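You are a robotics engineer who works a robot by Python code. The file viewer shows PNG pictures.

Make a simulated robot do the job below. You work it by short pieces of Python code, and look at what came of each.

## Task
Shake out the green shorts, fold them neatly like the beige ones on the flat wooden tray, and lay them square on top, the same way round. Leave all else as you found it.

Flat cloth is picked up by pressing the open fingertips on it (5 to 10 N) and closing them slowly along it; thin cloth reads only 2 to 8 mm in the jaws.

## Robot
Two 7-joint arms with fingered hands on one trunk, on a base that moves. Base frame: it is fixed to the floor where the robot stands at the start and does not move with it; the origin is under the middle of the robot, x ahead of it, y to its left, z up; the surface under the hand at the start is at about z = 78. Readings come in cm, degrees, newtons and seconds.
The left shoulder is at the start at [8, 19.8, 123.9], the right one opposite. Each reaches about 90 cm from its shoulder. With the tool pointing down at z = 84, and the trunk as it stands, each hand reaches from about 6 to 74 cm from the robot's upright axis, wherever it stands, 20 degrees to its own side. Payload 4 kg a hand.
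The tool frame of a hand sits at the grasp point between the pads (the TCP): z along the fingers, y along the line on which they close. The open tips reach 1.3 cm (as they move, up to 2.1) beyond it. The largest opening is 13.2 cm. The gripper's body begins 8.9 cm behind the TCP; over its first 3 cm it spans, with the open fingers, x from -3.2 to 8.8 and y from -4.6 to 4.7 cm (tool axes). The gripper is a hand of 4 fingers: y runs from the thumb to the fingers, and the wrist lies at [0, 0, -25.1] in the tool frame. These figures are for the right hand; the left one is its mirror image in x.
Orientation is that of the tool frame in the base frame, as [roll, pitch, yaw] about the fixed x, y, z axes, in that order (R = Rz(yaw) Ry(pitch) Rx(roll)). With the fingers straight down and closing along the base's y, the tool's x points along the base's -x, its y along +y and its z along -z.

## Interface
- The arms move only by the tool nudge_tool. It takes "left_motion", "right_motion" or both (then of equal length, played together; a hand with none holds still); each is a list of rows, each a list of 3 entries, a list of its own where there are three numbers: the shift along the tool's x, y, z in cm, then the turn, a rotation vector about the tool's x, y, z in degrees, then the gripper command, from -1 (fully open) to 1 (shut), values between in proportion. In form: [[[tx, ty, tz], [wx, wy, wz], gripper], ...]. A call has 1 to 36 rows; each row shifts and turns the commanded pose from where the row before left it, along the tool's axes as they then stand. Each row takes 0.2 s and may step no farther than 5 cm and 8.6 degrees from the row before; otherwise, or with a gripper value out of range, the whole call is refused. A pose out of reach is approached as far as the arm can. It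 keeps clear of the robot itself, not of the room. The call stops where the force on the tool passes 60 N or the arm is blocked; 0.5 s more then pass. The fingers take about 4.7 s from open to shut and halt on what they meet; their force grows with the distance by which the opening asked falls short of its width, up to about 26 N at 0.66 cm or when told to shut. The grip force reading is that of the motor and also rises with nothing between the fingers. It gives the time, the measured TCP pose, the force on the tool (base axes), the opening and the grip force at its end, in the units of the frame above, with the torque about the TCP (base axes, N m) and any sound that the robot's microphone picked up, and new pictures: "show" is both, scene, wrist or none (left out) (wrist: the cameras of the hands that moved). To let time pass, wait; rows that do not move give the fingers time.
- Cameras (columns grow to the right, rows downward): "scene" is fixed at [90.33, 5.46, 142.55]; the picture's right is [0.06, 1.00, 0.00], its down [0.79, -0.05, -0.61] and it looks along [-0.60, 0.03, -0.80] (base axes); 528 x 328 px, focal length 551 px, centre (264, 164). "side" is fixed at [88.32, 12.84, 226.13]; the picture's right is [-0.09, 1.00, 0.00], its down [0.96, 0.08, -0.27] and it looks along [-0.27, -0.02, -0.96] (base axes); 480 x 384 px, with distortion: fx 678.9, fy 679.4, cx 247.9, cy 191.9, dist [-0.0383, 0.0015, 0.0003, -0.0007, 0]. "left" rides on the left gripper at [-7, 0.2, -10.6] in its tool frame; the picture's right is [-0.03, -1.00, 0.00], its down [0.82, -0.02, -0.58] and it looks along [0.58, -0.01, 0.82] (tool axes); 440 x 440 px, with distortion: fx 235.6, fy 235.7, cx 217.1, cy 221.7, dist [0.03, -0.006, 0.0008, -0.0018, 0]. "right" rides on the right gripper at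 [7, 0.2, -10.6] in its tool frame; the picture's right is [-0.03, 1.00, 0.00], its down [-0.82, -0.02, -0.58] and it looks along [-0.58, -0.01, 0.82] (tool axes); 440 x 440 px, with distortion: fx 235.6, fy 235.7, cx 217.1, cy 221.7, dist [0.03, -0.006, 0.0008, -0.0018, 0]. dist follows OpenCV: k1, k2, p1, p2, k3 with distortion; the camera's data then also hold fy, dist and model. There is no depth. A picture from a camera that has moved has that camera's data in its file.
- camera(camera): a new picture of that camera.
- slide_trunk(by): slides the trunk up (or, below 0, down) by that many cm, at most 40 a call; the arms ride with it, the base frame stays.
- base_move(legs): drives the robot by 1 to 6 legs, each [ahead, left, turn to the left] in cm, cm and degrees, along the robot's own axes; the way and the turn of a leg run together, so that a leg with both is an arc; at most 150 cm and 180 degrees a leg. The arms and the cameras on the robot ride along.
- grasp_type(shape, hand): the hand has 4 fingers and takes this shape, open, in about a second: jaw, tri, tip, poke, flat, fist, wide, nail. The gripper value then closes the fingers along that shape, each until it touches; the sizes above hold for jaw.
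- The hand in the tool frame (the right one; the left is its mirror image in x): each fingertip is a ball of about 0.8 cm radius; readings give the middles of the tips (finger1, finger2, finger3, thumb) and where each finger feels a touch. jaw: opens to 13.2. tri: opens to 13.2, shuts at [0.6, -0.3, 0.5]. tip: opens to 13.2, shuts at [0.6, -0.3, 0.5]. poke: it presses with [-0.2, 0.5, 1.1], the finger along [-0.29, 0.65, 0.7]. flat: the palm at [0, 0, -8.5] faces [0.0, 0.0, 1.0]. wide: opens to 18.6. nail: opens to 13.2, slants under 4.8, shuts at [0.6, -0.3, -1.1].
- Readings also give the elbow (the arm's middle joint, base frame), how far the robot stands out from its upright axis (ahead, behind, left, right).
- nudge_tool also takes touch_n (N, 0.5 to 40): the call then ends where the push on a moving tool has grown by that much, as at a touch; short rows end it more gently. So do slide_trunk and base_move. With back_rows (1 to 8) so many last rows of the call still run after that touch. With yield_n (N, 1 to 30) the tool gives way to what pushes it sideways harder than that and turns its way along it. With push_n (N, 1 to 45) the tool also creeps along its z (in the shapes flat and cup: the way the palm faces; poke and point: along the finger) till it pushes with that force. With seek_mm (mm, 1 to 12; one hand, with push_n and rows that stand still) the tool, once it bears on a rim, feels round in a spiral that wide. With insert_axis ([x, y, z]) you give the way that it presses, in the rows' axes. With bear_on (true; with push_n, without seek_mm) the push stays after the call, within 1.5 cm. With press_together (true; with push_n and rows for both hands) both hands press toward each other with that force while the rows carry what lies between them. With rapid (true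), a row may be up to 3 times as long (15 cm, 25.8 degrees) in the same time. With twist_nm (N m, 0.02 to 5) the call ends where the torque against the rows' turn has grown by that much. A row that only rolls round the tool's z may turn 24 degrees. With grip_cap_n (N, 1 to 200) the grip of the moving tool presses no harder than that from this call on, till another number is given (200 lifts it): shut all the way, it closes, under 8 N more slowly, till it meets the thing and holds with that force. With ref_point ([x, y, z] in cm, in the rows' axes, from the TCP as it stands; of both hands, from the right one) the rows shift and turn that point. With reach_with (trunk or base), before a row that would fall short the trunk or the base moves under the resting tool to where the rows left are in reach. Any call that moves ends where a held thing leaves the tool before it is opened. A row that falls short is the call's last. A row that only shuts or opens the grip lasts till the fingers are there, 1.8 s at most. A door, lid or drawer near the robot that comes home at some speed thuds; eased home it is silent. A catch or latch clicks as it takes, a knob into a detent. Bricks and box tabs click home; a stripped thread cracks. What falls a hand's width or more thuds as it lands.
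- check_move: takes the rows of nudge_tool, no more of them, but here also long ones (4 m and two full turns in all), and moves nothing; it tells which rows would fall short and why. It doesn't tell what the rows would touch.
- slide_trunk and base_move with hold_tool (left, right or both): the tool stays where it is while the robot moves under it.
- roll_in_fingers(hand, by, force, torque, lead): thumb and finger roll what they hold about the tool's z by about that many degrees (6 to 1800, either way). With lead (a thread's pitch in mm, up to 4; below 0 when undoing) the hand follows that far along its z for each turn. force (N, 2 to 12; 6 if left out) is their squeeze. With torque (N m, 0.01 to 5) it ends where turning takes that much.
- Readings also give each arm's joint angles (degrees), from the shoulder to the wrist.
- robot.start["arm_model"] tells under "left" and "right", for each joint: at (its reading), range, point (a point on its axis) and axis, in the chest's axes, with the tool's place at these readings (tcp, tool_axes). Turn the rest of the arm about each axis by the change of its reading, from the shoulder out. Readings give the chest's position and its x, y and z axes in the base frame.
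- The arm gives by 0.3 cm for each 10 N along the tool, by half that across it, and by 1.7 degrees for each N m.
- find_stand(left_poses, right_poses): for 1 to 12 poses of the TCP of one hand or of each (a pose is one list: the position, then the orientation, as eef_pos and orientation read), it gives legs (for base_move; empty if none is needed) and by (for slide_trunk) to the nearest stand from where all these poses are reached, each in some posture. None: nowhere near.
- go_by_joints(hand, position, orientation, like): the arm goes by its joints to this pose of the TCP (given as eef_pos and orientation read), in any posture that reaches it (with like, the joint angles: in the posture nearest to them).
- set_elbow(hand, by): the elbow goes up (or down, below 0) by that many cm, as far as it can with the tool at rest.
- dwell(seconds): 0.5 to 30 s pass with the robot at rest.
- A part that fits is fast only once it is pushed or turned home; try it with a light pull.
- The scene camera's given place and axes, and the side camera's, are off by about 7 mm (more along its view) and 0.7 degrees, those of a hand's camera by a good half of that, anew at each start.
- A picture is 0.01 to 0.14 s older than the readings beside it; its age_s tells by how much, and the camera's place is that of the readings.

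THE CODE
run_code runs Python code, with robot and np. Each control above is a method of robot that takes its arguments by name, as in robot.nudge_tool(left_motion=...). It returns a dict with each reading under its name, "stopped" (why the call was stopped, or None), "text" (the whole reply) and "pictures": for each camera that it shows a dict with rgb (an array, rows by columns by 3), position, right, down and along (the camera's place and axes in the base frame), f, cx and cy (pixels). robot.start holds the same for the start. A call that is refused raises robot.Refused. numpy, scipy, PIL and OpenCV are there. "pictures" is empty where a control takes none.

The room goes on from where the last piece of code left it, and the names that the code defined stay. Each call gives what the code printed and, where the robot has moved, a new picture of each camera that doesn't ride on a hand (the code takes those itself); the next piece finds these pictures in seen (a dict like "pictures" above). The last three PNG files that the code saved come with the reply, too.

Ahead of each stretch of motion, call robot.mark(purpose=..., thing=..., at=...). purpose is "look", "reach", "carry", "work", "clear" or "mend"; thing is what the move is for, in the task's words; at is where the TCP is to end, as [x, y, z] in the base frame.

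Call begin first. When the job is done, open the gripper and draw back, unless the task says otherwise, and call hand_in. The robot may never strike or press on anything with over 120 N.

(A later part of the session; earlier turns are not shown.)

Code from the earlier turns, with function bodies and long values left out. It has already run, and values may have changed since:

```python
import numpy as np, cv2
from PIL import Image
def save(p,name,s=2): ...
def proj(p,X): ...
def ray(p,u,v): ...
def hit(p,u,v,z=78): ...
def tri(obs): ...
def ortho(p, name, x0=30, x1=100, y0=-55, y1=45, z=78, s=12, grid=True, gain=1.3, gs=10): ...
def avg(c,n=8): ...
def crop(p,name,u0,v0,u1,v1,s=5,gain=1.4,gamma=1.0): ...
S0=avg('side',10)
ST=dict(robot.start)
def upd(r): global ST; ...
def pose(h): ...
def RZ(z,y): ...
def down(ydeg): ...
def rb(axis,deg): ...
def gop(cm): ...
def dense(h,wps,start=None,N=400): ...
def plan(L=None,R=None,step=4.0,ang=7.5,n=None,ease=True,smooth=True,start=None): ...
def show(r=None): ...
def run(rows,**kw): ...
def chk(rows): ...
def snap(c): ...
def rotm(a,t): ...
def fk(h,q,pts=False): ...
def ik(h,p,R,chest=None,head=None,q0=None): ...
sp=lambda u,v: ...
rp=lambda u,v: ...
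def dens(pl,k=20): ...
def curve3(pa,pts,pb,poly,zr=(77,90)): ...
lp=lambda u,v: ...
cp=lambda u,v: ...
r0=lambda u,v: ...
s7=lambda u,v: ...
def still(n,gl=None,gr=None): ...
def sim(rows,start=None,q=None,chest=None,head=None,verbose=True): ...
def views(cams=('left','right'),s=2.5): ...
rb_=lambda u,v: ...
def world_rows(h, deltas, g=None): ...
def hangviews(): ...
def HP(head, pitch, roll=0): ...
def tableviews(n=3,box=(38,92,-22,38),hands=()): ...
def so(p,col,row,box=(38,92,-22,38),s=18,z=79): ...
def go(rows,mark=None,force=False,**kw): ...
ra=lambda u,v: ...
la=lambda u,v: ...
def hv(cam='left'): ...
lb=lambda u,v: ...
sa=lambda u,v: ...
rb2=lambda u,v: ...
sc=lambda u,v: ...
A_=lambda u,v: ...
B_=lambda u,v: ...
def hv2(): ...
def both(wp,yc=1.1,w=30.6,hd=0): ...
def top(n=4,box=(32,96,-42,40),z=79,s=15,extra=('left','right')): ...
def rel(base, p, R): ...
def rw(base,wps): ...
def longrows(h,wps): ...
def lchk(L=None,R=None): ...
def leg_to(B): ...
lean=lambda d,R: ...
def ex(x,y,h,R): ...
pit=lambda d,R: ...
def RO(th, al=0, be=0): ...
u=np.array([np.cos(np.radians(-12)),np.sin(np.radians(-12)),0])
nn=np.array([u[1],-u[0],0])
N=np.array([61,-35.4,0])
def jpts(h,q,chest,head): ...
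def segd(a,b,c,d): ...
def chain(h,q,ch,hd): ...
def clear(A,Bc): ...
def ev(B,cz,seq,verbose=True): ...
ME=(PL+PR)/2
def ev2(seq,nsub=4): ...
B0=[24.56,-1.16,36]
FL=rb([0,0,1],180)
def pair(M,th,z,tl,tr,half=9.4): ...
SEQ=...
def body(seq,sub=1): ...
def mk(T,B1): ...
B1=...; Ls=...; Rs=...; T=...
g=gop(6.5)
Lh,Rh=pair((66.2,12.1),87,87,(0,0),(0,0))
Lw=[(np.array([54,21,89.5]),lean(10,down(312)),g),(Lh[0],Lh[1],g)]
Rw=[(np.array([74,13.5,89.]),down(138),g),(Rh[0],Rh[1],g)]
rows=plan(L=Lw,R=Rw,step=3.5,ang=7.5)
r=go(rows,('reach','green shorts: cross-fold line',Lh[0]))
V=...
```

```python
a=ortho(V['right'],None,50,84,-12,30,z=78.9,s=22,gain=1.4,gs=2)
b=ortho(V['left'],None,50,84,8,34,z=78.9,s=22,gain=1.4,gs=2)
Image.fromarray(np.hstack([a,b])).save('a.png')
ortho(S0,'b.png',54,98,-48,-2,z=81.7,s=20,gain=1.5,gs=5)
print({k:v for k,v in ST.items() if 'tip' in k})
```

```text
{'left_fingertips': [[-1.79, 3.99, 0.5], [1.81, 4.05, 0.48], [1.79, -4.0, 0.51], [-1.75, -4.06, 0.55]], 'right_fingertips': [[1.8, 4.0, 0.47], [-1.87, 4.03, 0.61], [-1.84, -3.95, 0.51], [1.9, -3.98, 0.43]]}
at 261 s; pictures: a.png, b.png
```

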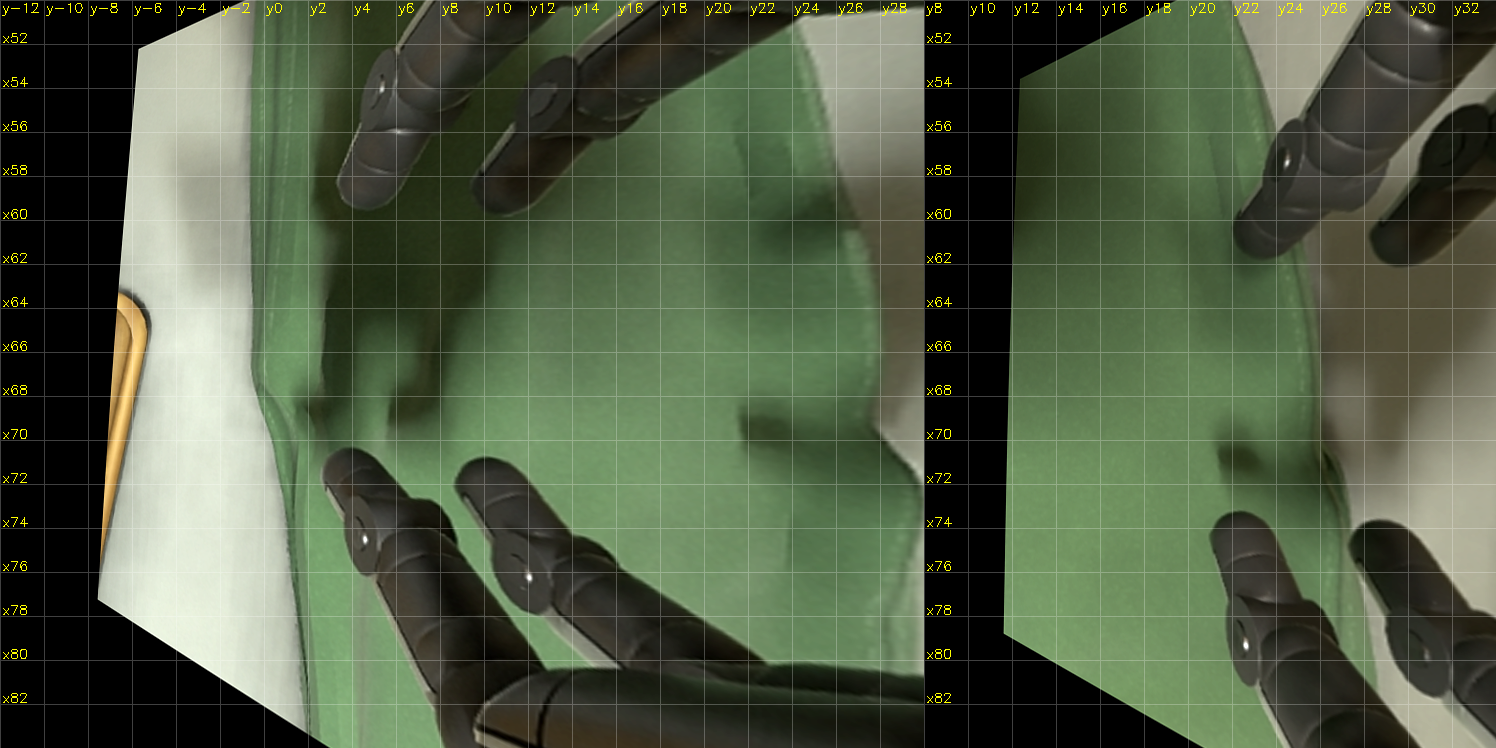

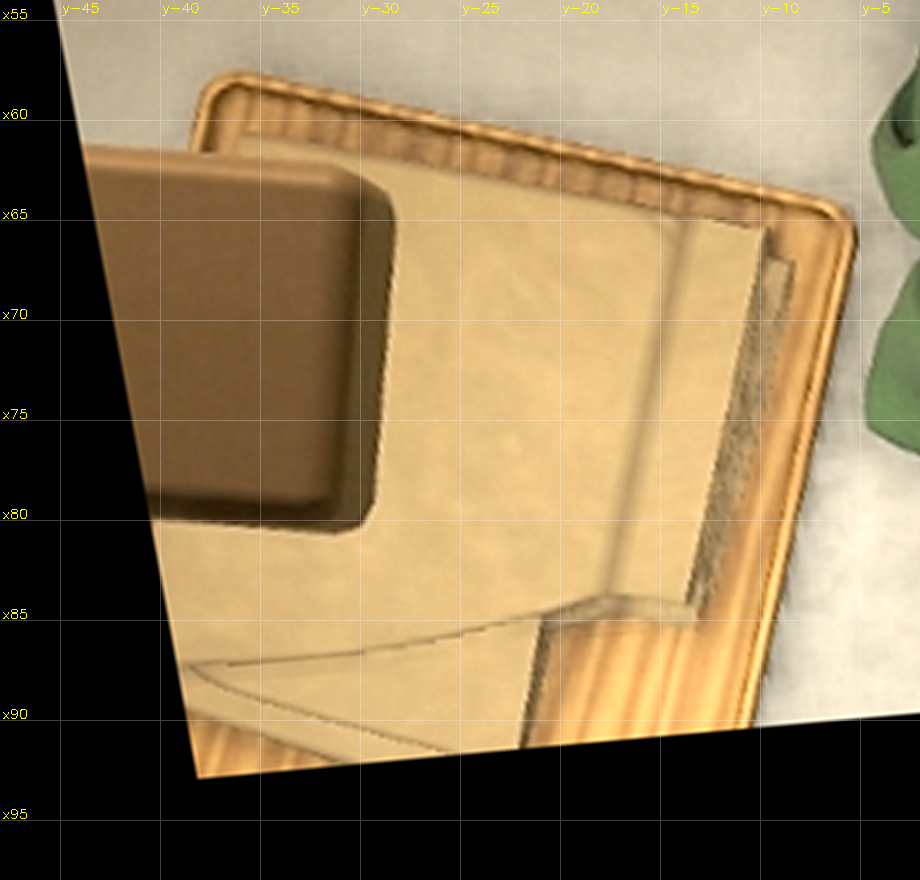

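```python
g=gop(6.5)
Lp,Rp=pair((66.5,12.2),86.8,81.5,(0,0),(0,0),half=9.0)
print(Lp[0],Rp[0])
r=go(plan(L=[(Lp[0],Lp[1],g)],R=[(Rp[0],Rp[1],g)],step=2.0),('reach','green shorts: pinch the cross-fold line',[67,21.2,80.0]))
for h in ('left','right'):
    r=run({h+'_motion':[[[0,0,0.4],[0,0,0],g]]*7},touch_n=5); print(h,pose(h)[0],r['stopped'],ST[h+'_wrist_force'])
show(r)
V=top(2,box=(34,92,-12,36),s=18)
```

```text
[67.00239354 21.18596688 81.5       ] [65.99760646  3.21403312 81.5       ]
left p [67.04 21.21 81.45] z [-0.  0. -1.] y [ 1.   -0.05 -0.  ] open 6.4 gf 0.1 F [-0.3, 0.0, 1.6] J [-34.5, 5.8, 46.1, 38.8, 35.7, -110.6, 31.4]
right p [66.01  3.27 81.58] z [-0. -0. -1.] y [-1.    0.06  0.  ] open 6.4 gf 0.2 F [2.5, 2.1, 0.5] J [2.6, -41.7, 59.2, 79.5, 139.0, 120.0, -4.0]
t 262.3 stopped None base [24.56, -1.16, 36.0] chest [24.64, -0.87, 134.1]
  > left joints allow a turn about the tool's z of: [210.0, -150.0]
  > right joints allow a turn about the tool's z of: [180.0, -170.0]
left [67.15 21.26 79.95] stopped in row 6 (left hand): the force on the tool changed by as much as was asked; the commanded pose now lies on the row's line, as far along as the tool got [-0.7, -0.7, 3.6]
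right [66.03  3.19 79.85] stopped in row 7 (right hand): the force on the tool changed by as much as was asked; the commanded pose now lies on the row's line, as far along as the tool got [1.4, 0.3, 1.9]
left p [66.97 21.25 79.98] z [-0.  0. -1.] y [ 1.   -0.05 -0.  ] open 6.46 gf 0.0 F [1.0, -0.9, 3.1] J [-34.4, 6.8, 43.8, 38.1, 34.2, -107.6, 29.8]
right p [66.03  3.19 79.85] z [-0. -0. -1.] y [-1.    0.06  0.  ] open 6.5 gf 0.1 F [1.4, 0.3, 1.9] J [2.8, -40.1, 56.2, 78.6, 140.9, 116.6, -2.2]
t 265.9 stopped stopped in row 7 (right hand): the force on the tool changed by as much as was asked; the commanded pose now lies on the row's line, as far along as the tool got base [24.56, -1.16, 36.0] chest [24.63, -0.89, 134.1]
  > right joints allow a turn about the tool's z of: [180.0, -180.0]
  > stopped in row 7 (right hand): the force on the tool changed by as much as was asked; the commanded pose now lies on the row's line, as far along as the tool got
at 266 s; pictures: scene, side, a.png, b.png
```

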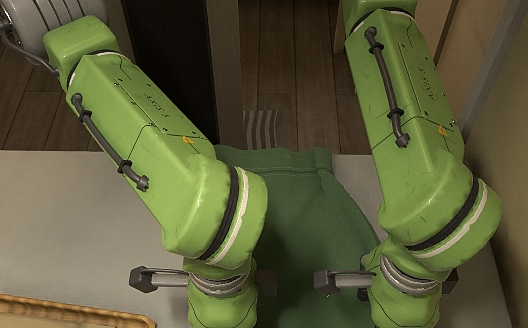

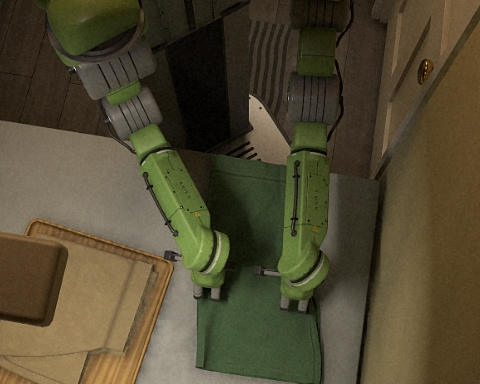

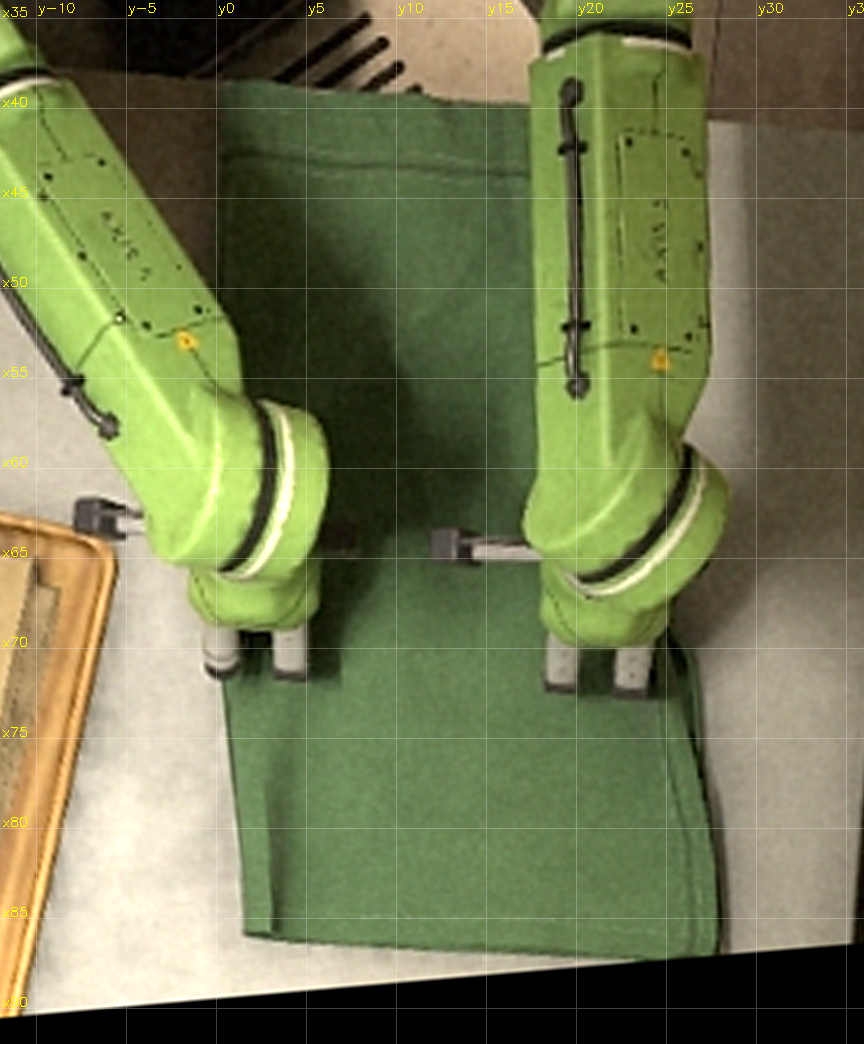

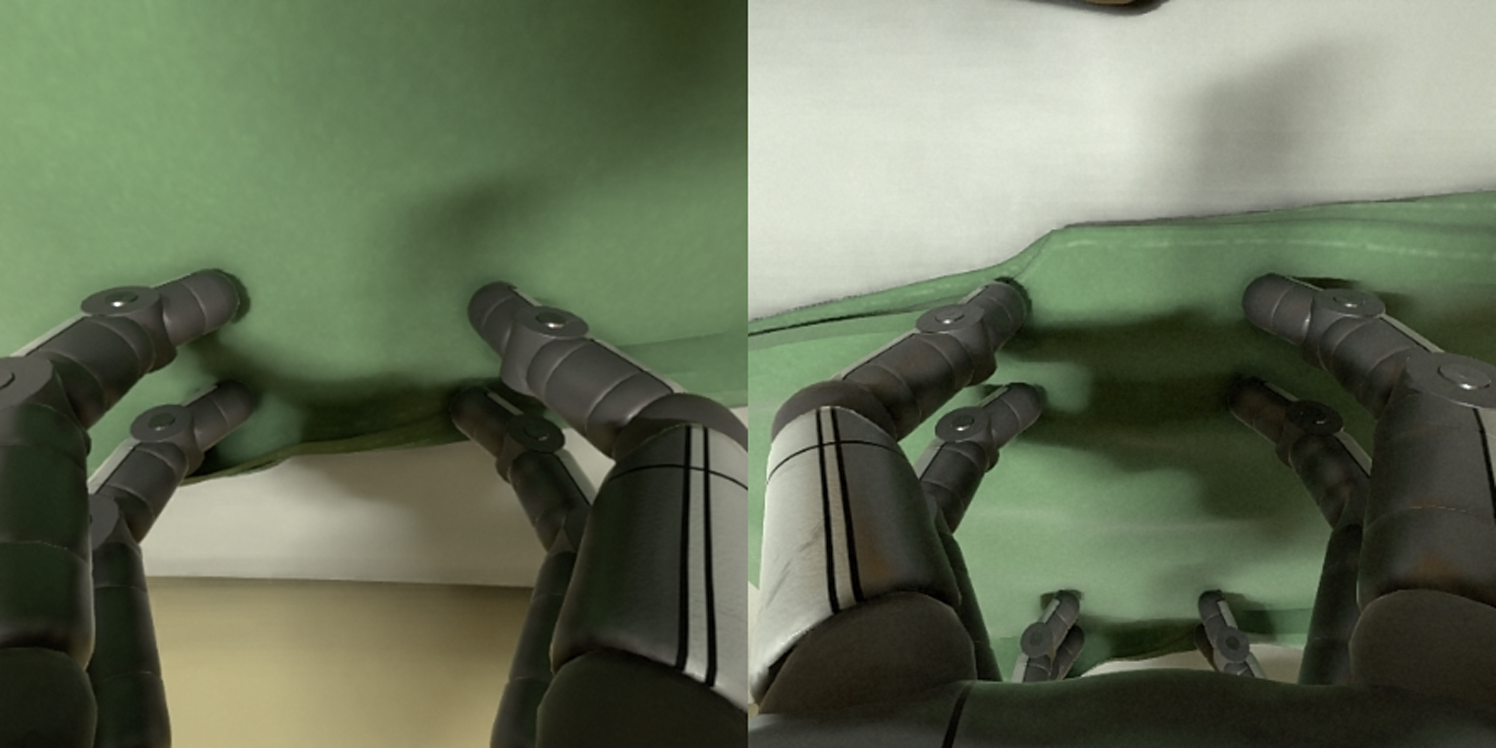

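```python
robot.mark(purpose='work',thing='green shorts: pinch up the cross fold',at=[67,21.2,79.8])
rows={h+'_motion':[[[0,0,0],[0,0,0],g]]*4+[[[0,0,0],[0,0,0],1.0]]*14 for h in ('left','right')}
r=run(rows,push_n=8); show(r)
V=top(3,box=(34,92,-12,36),s=18)
```

```text
left p [67.06 21.18 79.92] z [ 0.  0. -1.] y [ 1.   -0.05  0.  ] open 0.75 gf 25.8 F [-0.2, -1.6, 7.7] J [-34.5, 7.3, 43.3, 37.7, 33.9, -106.9, 29.5]
right p [66.07  3.32 79.79] z [-0.  0. -1.] y [-1.    0.06  0.  ] open 0.88 gf 26.6 F [1.2, 1.4, 8.7] J [2.8, -39.5, 55.9, 78.3, 141.2, 116.3, -2.0]
t 273.1 stopped None base [24.56, -1.16, 36.0] chest [24.44, -0.92, 134.11]
  > left joints allow a turn about the tool's z of: [200.0, -150.0]
  > right joints allow a turn about the tool's z of: [180.0, -180.0]
at 273 s; pictures: scene, side, a.png, b.png
```

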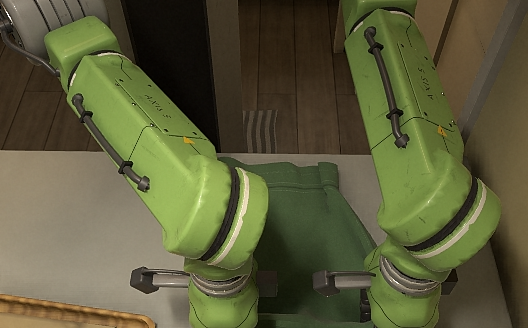

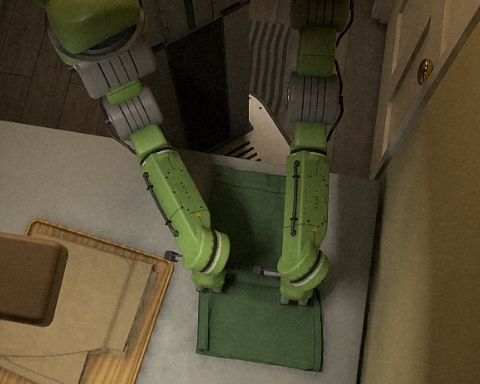

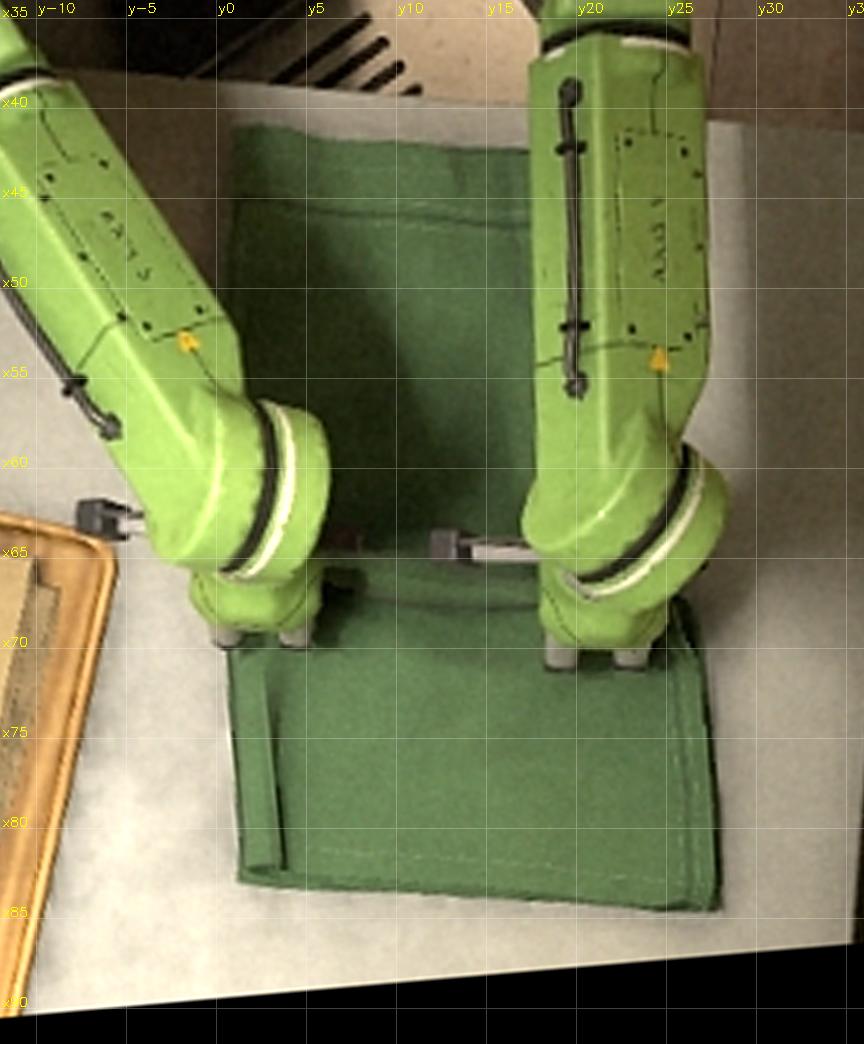

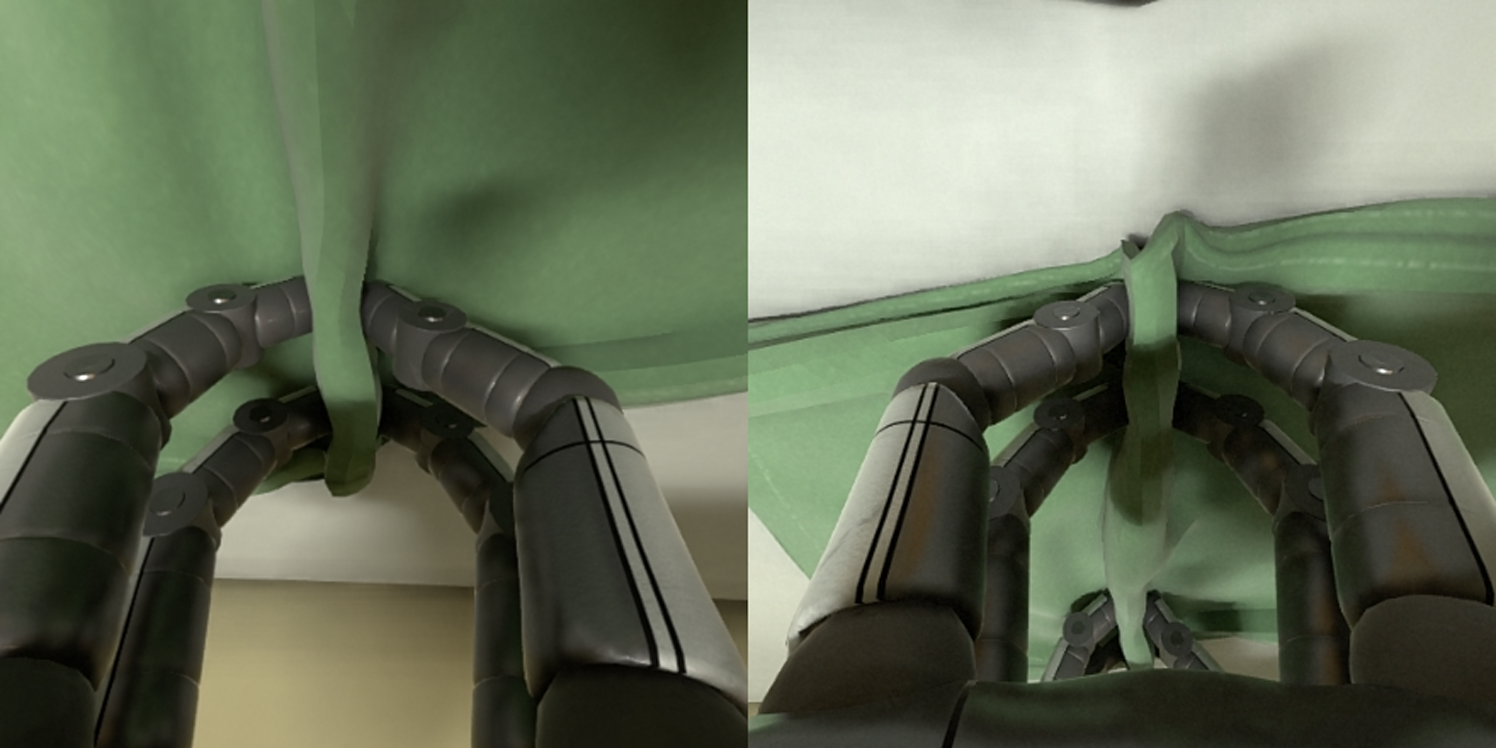

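```python
robot.mark(purpose='carry',thing='green shorts: lift by the cross fold',at=[67,21.2,106.0])
r=upd(robot.slide_trunk(by=8.3)); show(r)
V=top(3,box=(34,92,-12,36),s=18)
crop(V['scene'],'c.png',0,0,528,328,2.5,1.5,0.8)
```

```text
left p [67.04 21.23 87.74] z [-0.  0. -1.] y [ 1.   -0.05 -0.  ] open 0.74 gf 25.6 F [-0.3, -2.0, 0.1] J [-34.5, 7.2, 43.2, 37.4, 33.7, -106.5, 29.3]
right p [66.05  3.21 87.7 ] z [-0. -0. -1.] y [-1.    0.06  0.  ] open 0.87 gf 25.9 F [0.9, 4.2, -2.7] J [2.8, -39.8, 55.7, 78.3, 141.3, 115.8, -1.7]
t 274.6 stopped None base [24.56, -1.16, 36.0] chest [24.67, -0.86, 142.33]
at 275 s; pictures: scene, side, a.png, b.png, c.png
```

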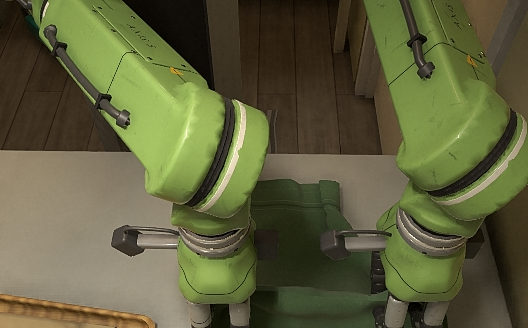

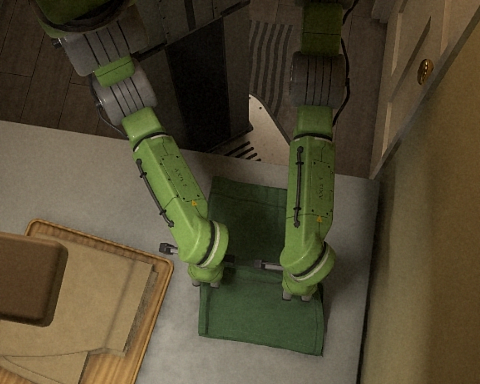

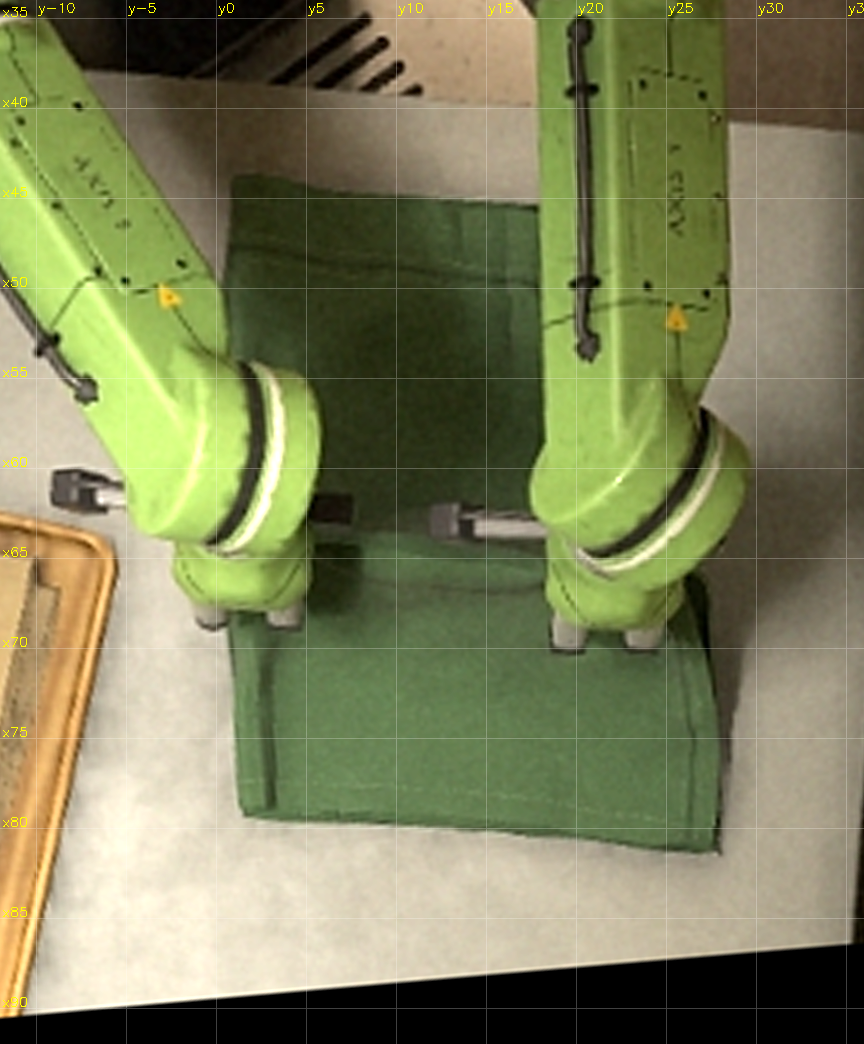

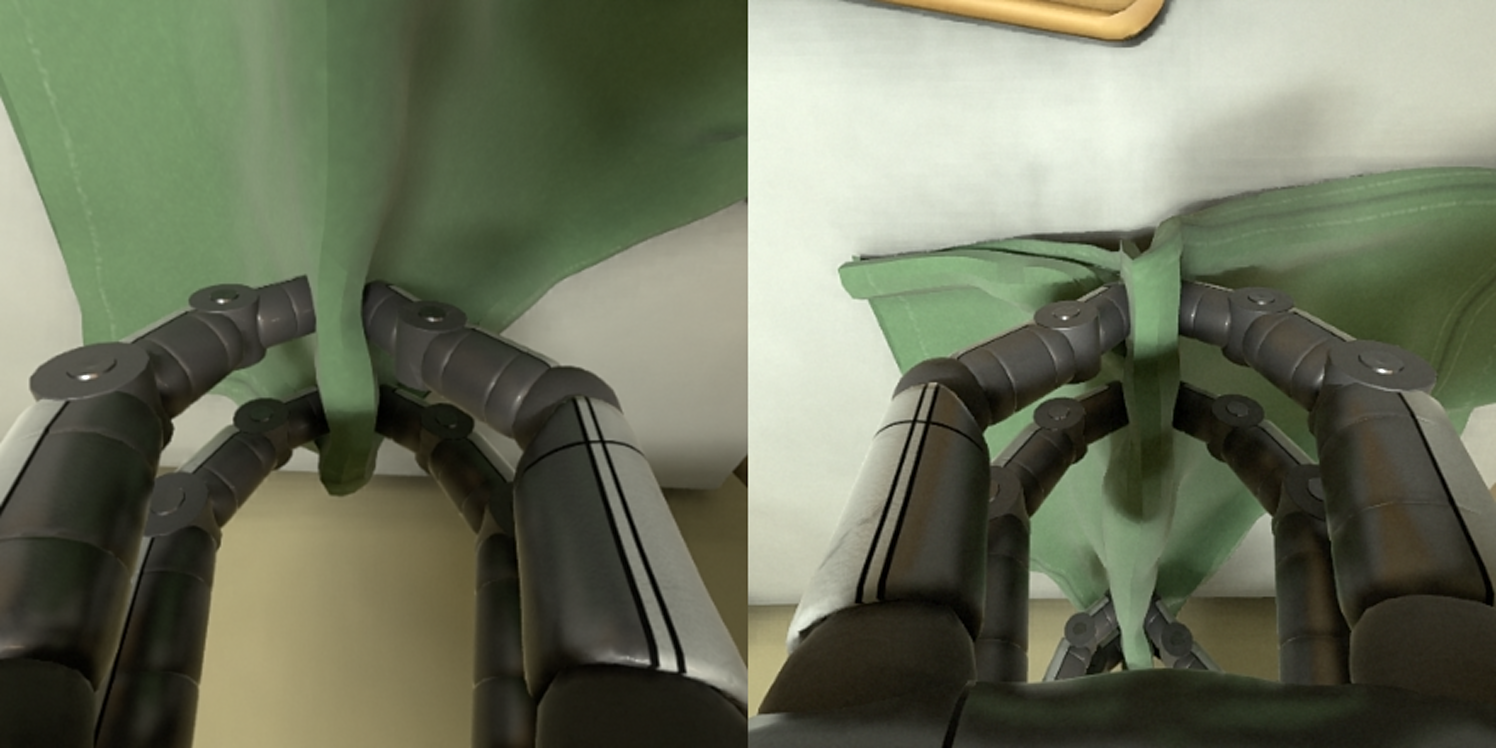

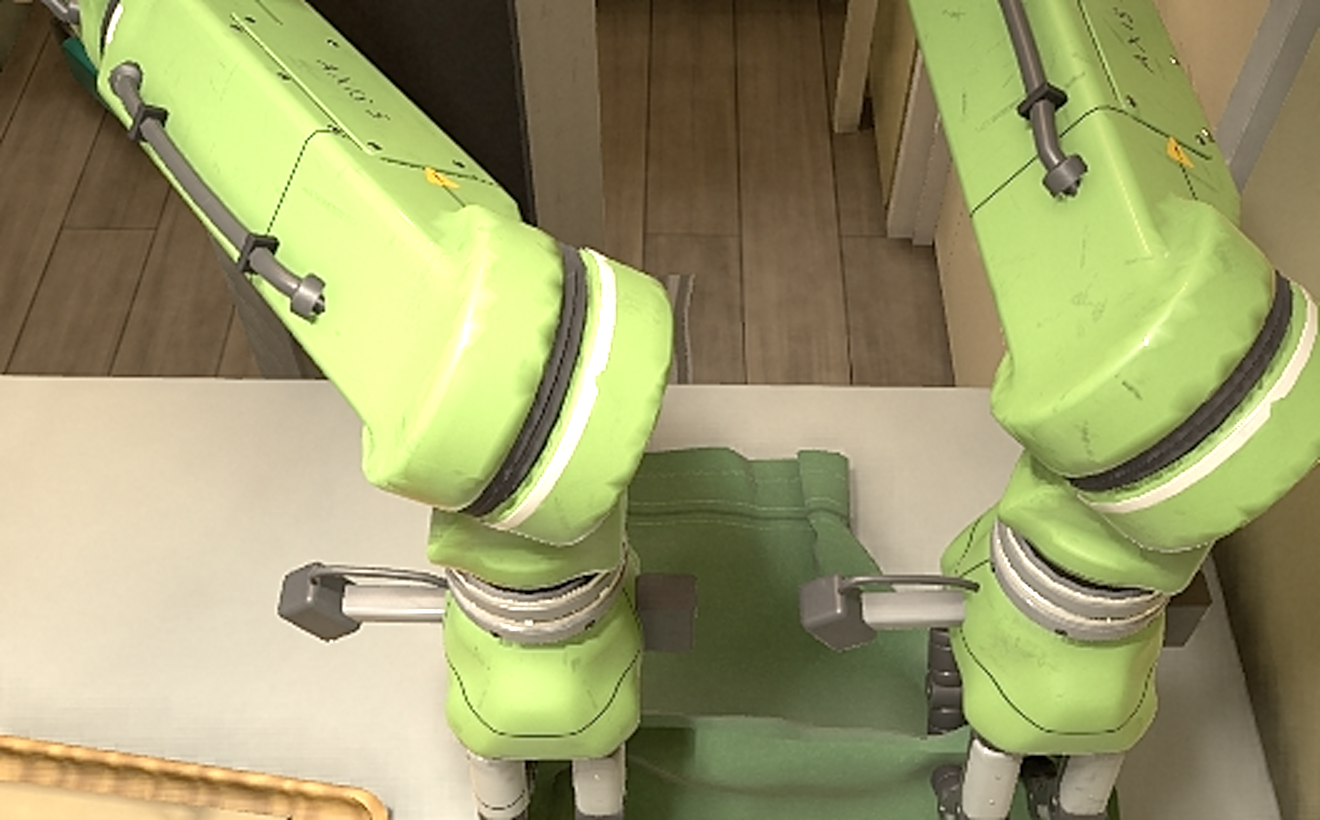

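```python
HALF=9.0
def rigid(Ba,Bb,P):
    C=rb([0,0,1],Bb[2]-Ba[2]); return (C.apply(P[0]-np.array([Ba[0],Ba[1],0]))+[Bb[0],Bb[1],0],C*P[1])
cz=142.3
# green: centre-fold edge 3.7 cm outside the right pinch
PR=N+3.7*u; PL=PR+18.0*u; ME=(PL+PR)/2
def mk2(Lf,Bm,B1):
    return [('lift1',B0+[cz],*pair((66.5,12.2),86.8,97,(4,0),(4,0),HALF)),
     ('lift2',B0+[cz],*Lf),
     ('hold',Bm+[cz],*Lf),
     ('hang0',B1+[cz],rigid(Bm,B1,Lf[0]),rigid(Bm,B1,Lf[1])),
     ('swing',B1+[cz],*pair((74,-9),20,108.5,(22,10),(3,11),HALF)),
     ('hang',B1+[cz],*pair(ME-26.2*nn,-12,108,(27,20),(-8,22),HALF)),
     ('touch',B1+[139],*pair(ME-25*nn,-12,104.7,(27,20),(-8,22),HALF)),
     ('mid',B1+[139],*pair(ME-13*nn,-12,95,(14,10),(-5,12),HALF)),
     ('end',B1+[139],*pair(ME-2*nn,-12,85,(0,0),(0,0),HALF))]
def body2(seq):
    Ls=[];Rs=[]; cz=ST['chest position'][2]; prev=None
    for nm,B,Lp,Rp in seq:
        if nm=='hang0': prev=B; continue
        Bs=[B] if prev is None or prev[:3]==B[:3] else [list(np.array(prev)+(np.array(B)-np.array(prev))*t) for t in (0.33,0.66,1)]
        for b in Bs:
            Ls.append(rel(b[:3],Lp[0]+[0,0,cz-b[3]],Lp[1])); Rs.append(rel(b[:3],Rp[0]+[0,0,cz-b[3]],Rp[1]))
        prev=B
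    return Ls,Rs
Lf=pair((67.5,12.2),84,107.5,(16,0),(12,0),HALF)
for Bm,B1 in [([25,-2,-15],[27,-4.5,-43])]:
    S=mk2(Lf,Bm,B1); ev2(S); print(S[3][2][0].round(1),S[3][3][0].round(1))
    Ls,Rs=body2(S); print(lchk(Ls,Rs))
```

```text
lift1  err0.0 clr6.9 cam36 qL[-34, -3, 60, 44, 42, -121, 36] qR[0, -49, 70, 86, 130, 130, -8] wL[65.0, 21.0, 122.0] maxyL21
lift2  err0.0 clr7.0 cam35 qL[-33, -11, 73, 55, 47, -126, 36] qR[-5, -60, 88, 91, 115, 142, -12] wL[62.0, 22.0, 132.0] maxyL22
hold   err0.0 clr7.0 cam35 qL[31, -55, 81, 95, 56, -134, 30] qR[-53, -8, 73, 51, 120, 137, -10] wL[62.0, 22.0, 132.0] maxyL22
hang0  err0.0 clr6.5 cam23 qL[31, -55, 80, 95, 56, -134, 30] qR[-53, -8, 73, 51, 120, 137, -10] wL[70.0, -1.0, 132.0] maxyL7
swing  err0.0 clr4.8 cam19 qL[37, -38, 71, 91, 64, -133, -6] qR[-59, -5, 65, 61, 122, 142, 29] wL[75.0, 1.0, 131.0] maxyL6
hang   err0.0 clr1.4 cam18 qL[32, -19, 59, 82, 69, -123, -34] qR[-60, 1, 48, 74, 132, 125, 75] wL[81.0, -2.0, 129.0] maxyL6
touch  err0.0 clr1.5 cam21 qL[31, -19, 59, 82, 68, -122, -33] qR[-59, 0, 49, 75, 132, 125, 74] wL[81.0, -3.0, 126.0] maxyL6
mid    err0.0 clr2.6 cam36 qL[8, -3, 47, 64, 47, -115, -26] qR[-43, -3, 44, 71, 140, 122, 61] wL[82.0, -20.0, 119.0] maxyL5
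end    err0.0 clr0.8 cam55 qL[-6, 41, 11, 27, 29, -96, -24] qR[-31, 9, 32, 53, 142, 114, 52] wL[83.0, -38.0, 110.0] maxyL5
[ 76.2  -4.5 107.5] [ 66.2 -19.4 107.5]
every row is in reach
at 275 s; pictures: scene, side
```

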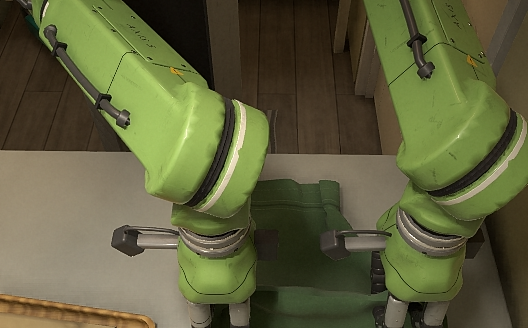

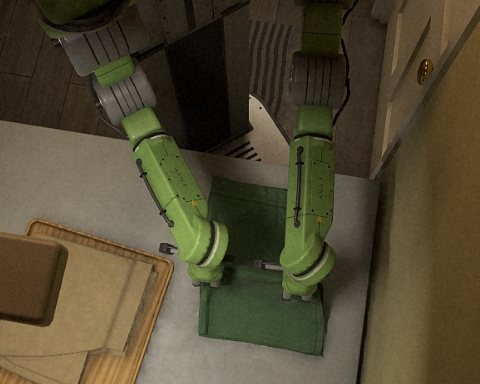

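```python
L1=pair((66.5,12.2),86.8,97,(4,0),(4,0),HALF)
Lf=pair((67.5,12.2),84,108.5,(16,0),(13,0),HALF)
rows=plan(L=[L1[0]+(1.0,),Lf[0]+(1.0,)],R=[L1[1]+(1.0,),Lf[1]+(1.0,)],step=2.2,ang=5)
r=go(rows,('carry','green shorts: lift by the cross fold',Lf[0][0]))
if r:
    V=top(3,box=(34,92,-12,36),s=18)
    crop(V['scene'],'c.png',0,0,528,328,2.5,1.5,0.8)
```

```text
left p [ 68.37  21.13 108.51] z [ 0.27 -0.03 -0.96] y [ 0.96 -0.1   0.27] open 0.74 gf 26.5 F [-1.3, -1.9, -2.8] J [-33.4, -10.9, 75.0, 53.7, 48.0, -127.8, 37.9]
right p [ 66.56   3.27 108.52] z [ 0.22 -0.03 -0.98] y [-0.97  0.1  -0.22] open 0.81 gf 25.6 F [0.8, 1.9, -3.6] J [-5.1, -58.4, 85.2, 94.9, 109.6, 147.9, -17.6]
t 277.2 stopped None base [24.56, -1.16, 36.0] chest [24.66, -0.85, 142.3]
  > left joints allow a turn about the tool's z of: [240.0, -140.0]
  > right joints allow a turn about the tool's z of: [200.0, -160.0]
at 279 s; pictures: scene, side, a.png, b.png, c.png
```

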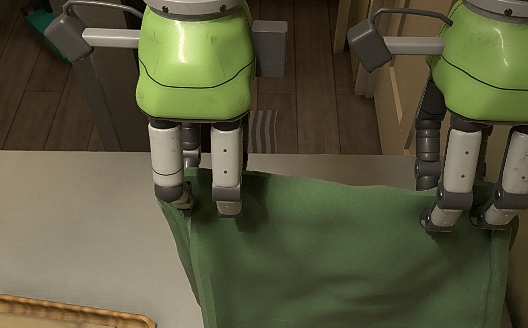

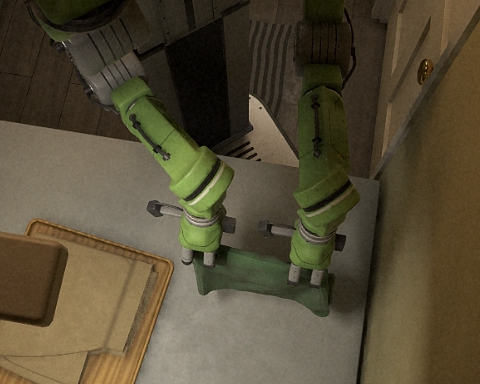

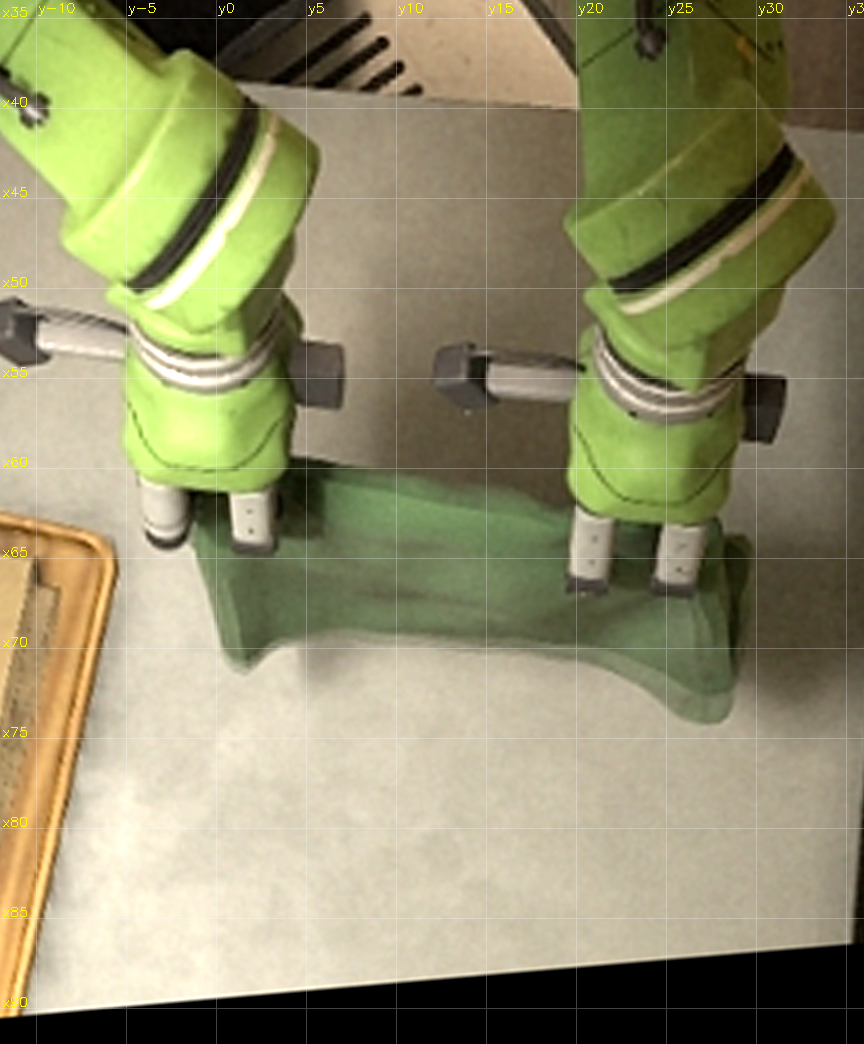

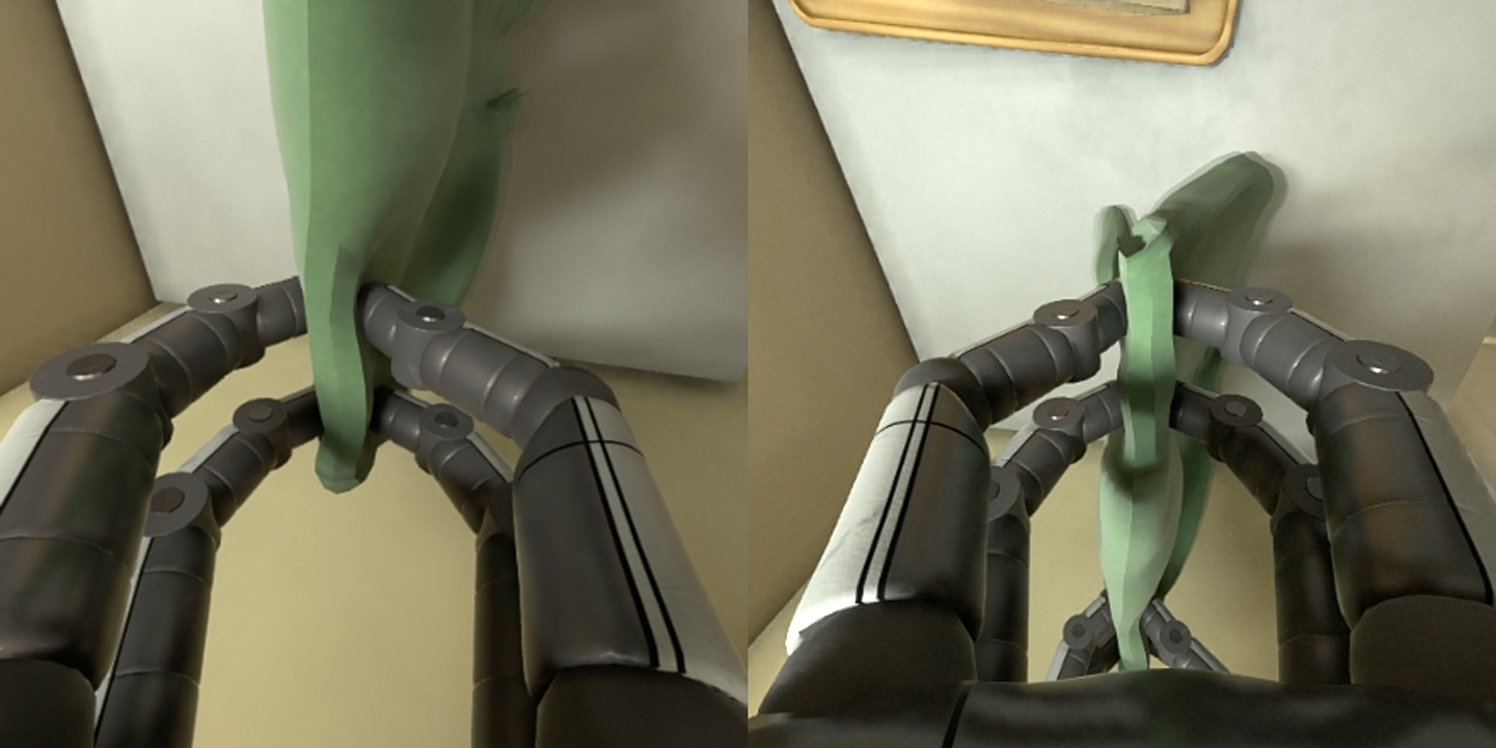

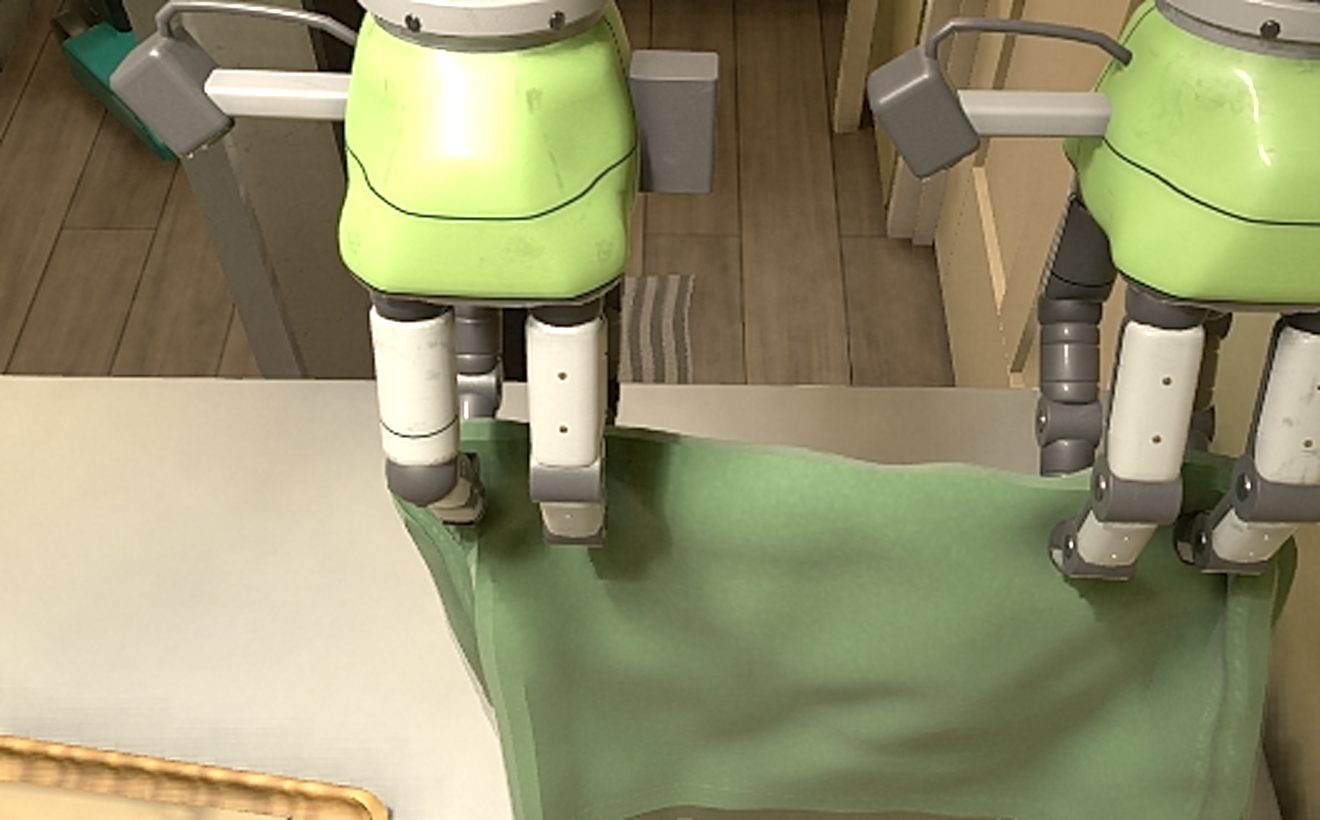

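```python
robot.mark(purpose='carry',thing='green shorts to the beige ones on the tray',at=[76.2,-4.5,108.5])
Bm=[25,-2,-15]; B1=[27,-4.5,-43]
r=upd(robot.base_move(legs=[leg_to(Bm)],hold_tool='both')); show(r)
d=np.linalg.norm(pose('left')[0]-pose('right')[0]); print('span',d)
if not r['stopped'] and abs(ST['robot x, y, heading'][2]-Bm[2])<4 and ST['left_opening']>0.5 and ST['right_opening']>0.5:
    r=upd(robot.base_move(legs=[leg_to(B1)])); show(r)
V=top(3,box=(45,95,-45,20),s=18)
crop(V['scene'],'c.png',0,0,528,328,2.5,1.5,0.8)
```

```text
left p [ 68.47  21.1  108.49] z [ 0.28 -0.03 -0.96] y [ 0.96 -0.1   0.28] open 0.74 gf 26.6 F [0.2, -4.1, -1.3] J [1.9, -45.3, 86.8, 79.1, 51.9, -132.4, 38.4]
right p [ 66.54   3.19 108.52] z [ 0.23 -0.02 -0.97] y [-0.97  0.11 -0.23] open 0.81 gf 25.9 F [3.0, 0.2, -1.4] J [-38.7, -27.5, 81.7, 66.7, 111.0, 145.7, -14.5]
t 284.2 stopped None base [24.88, -1.11, 3.6] chest [24.99, -1.28, 142.23]
  > cut short: leg 1
span 18.01371422000471
at 285 s; pictures: scene, side, a.png, b.png, c.png
```

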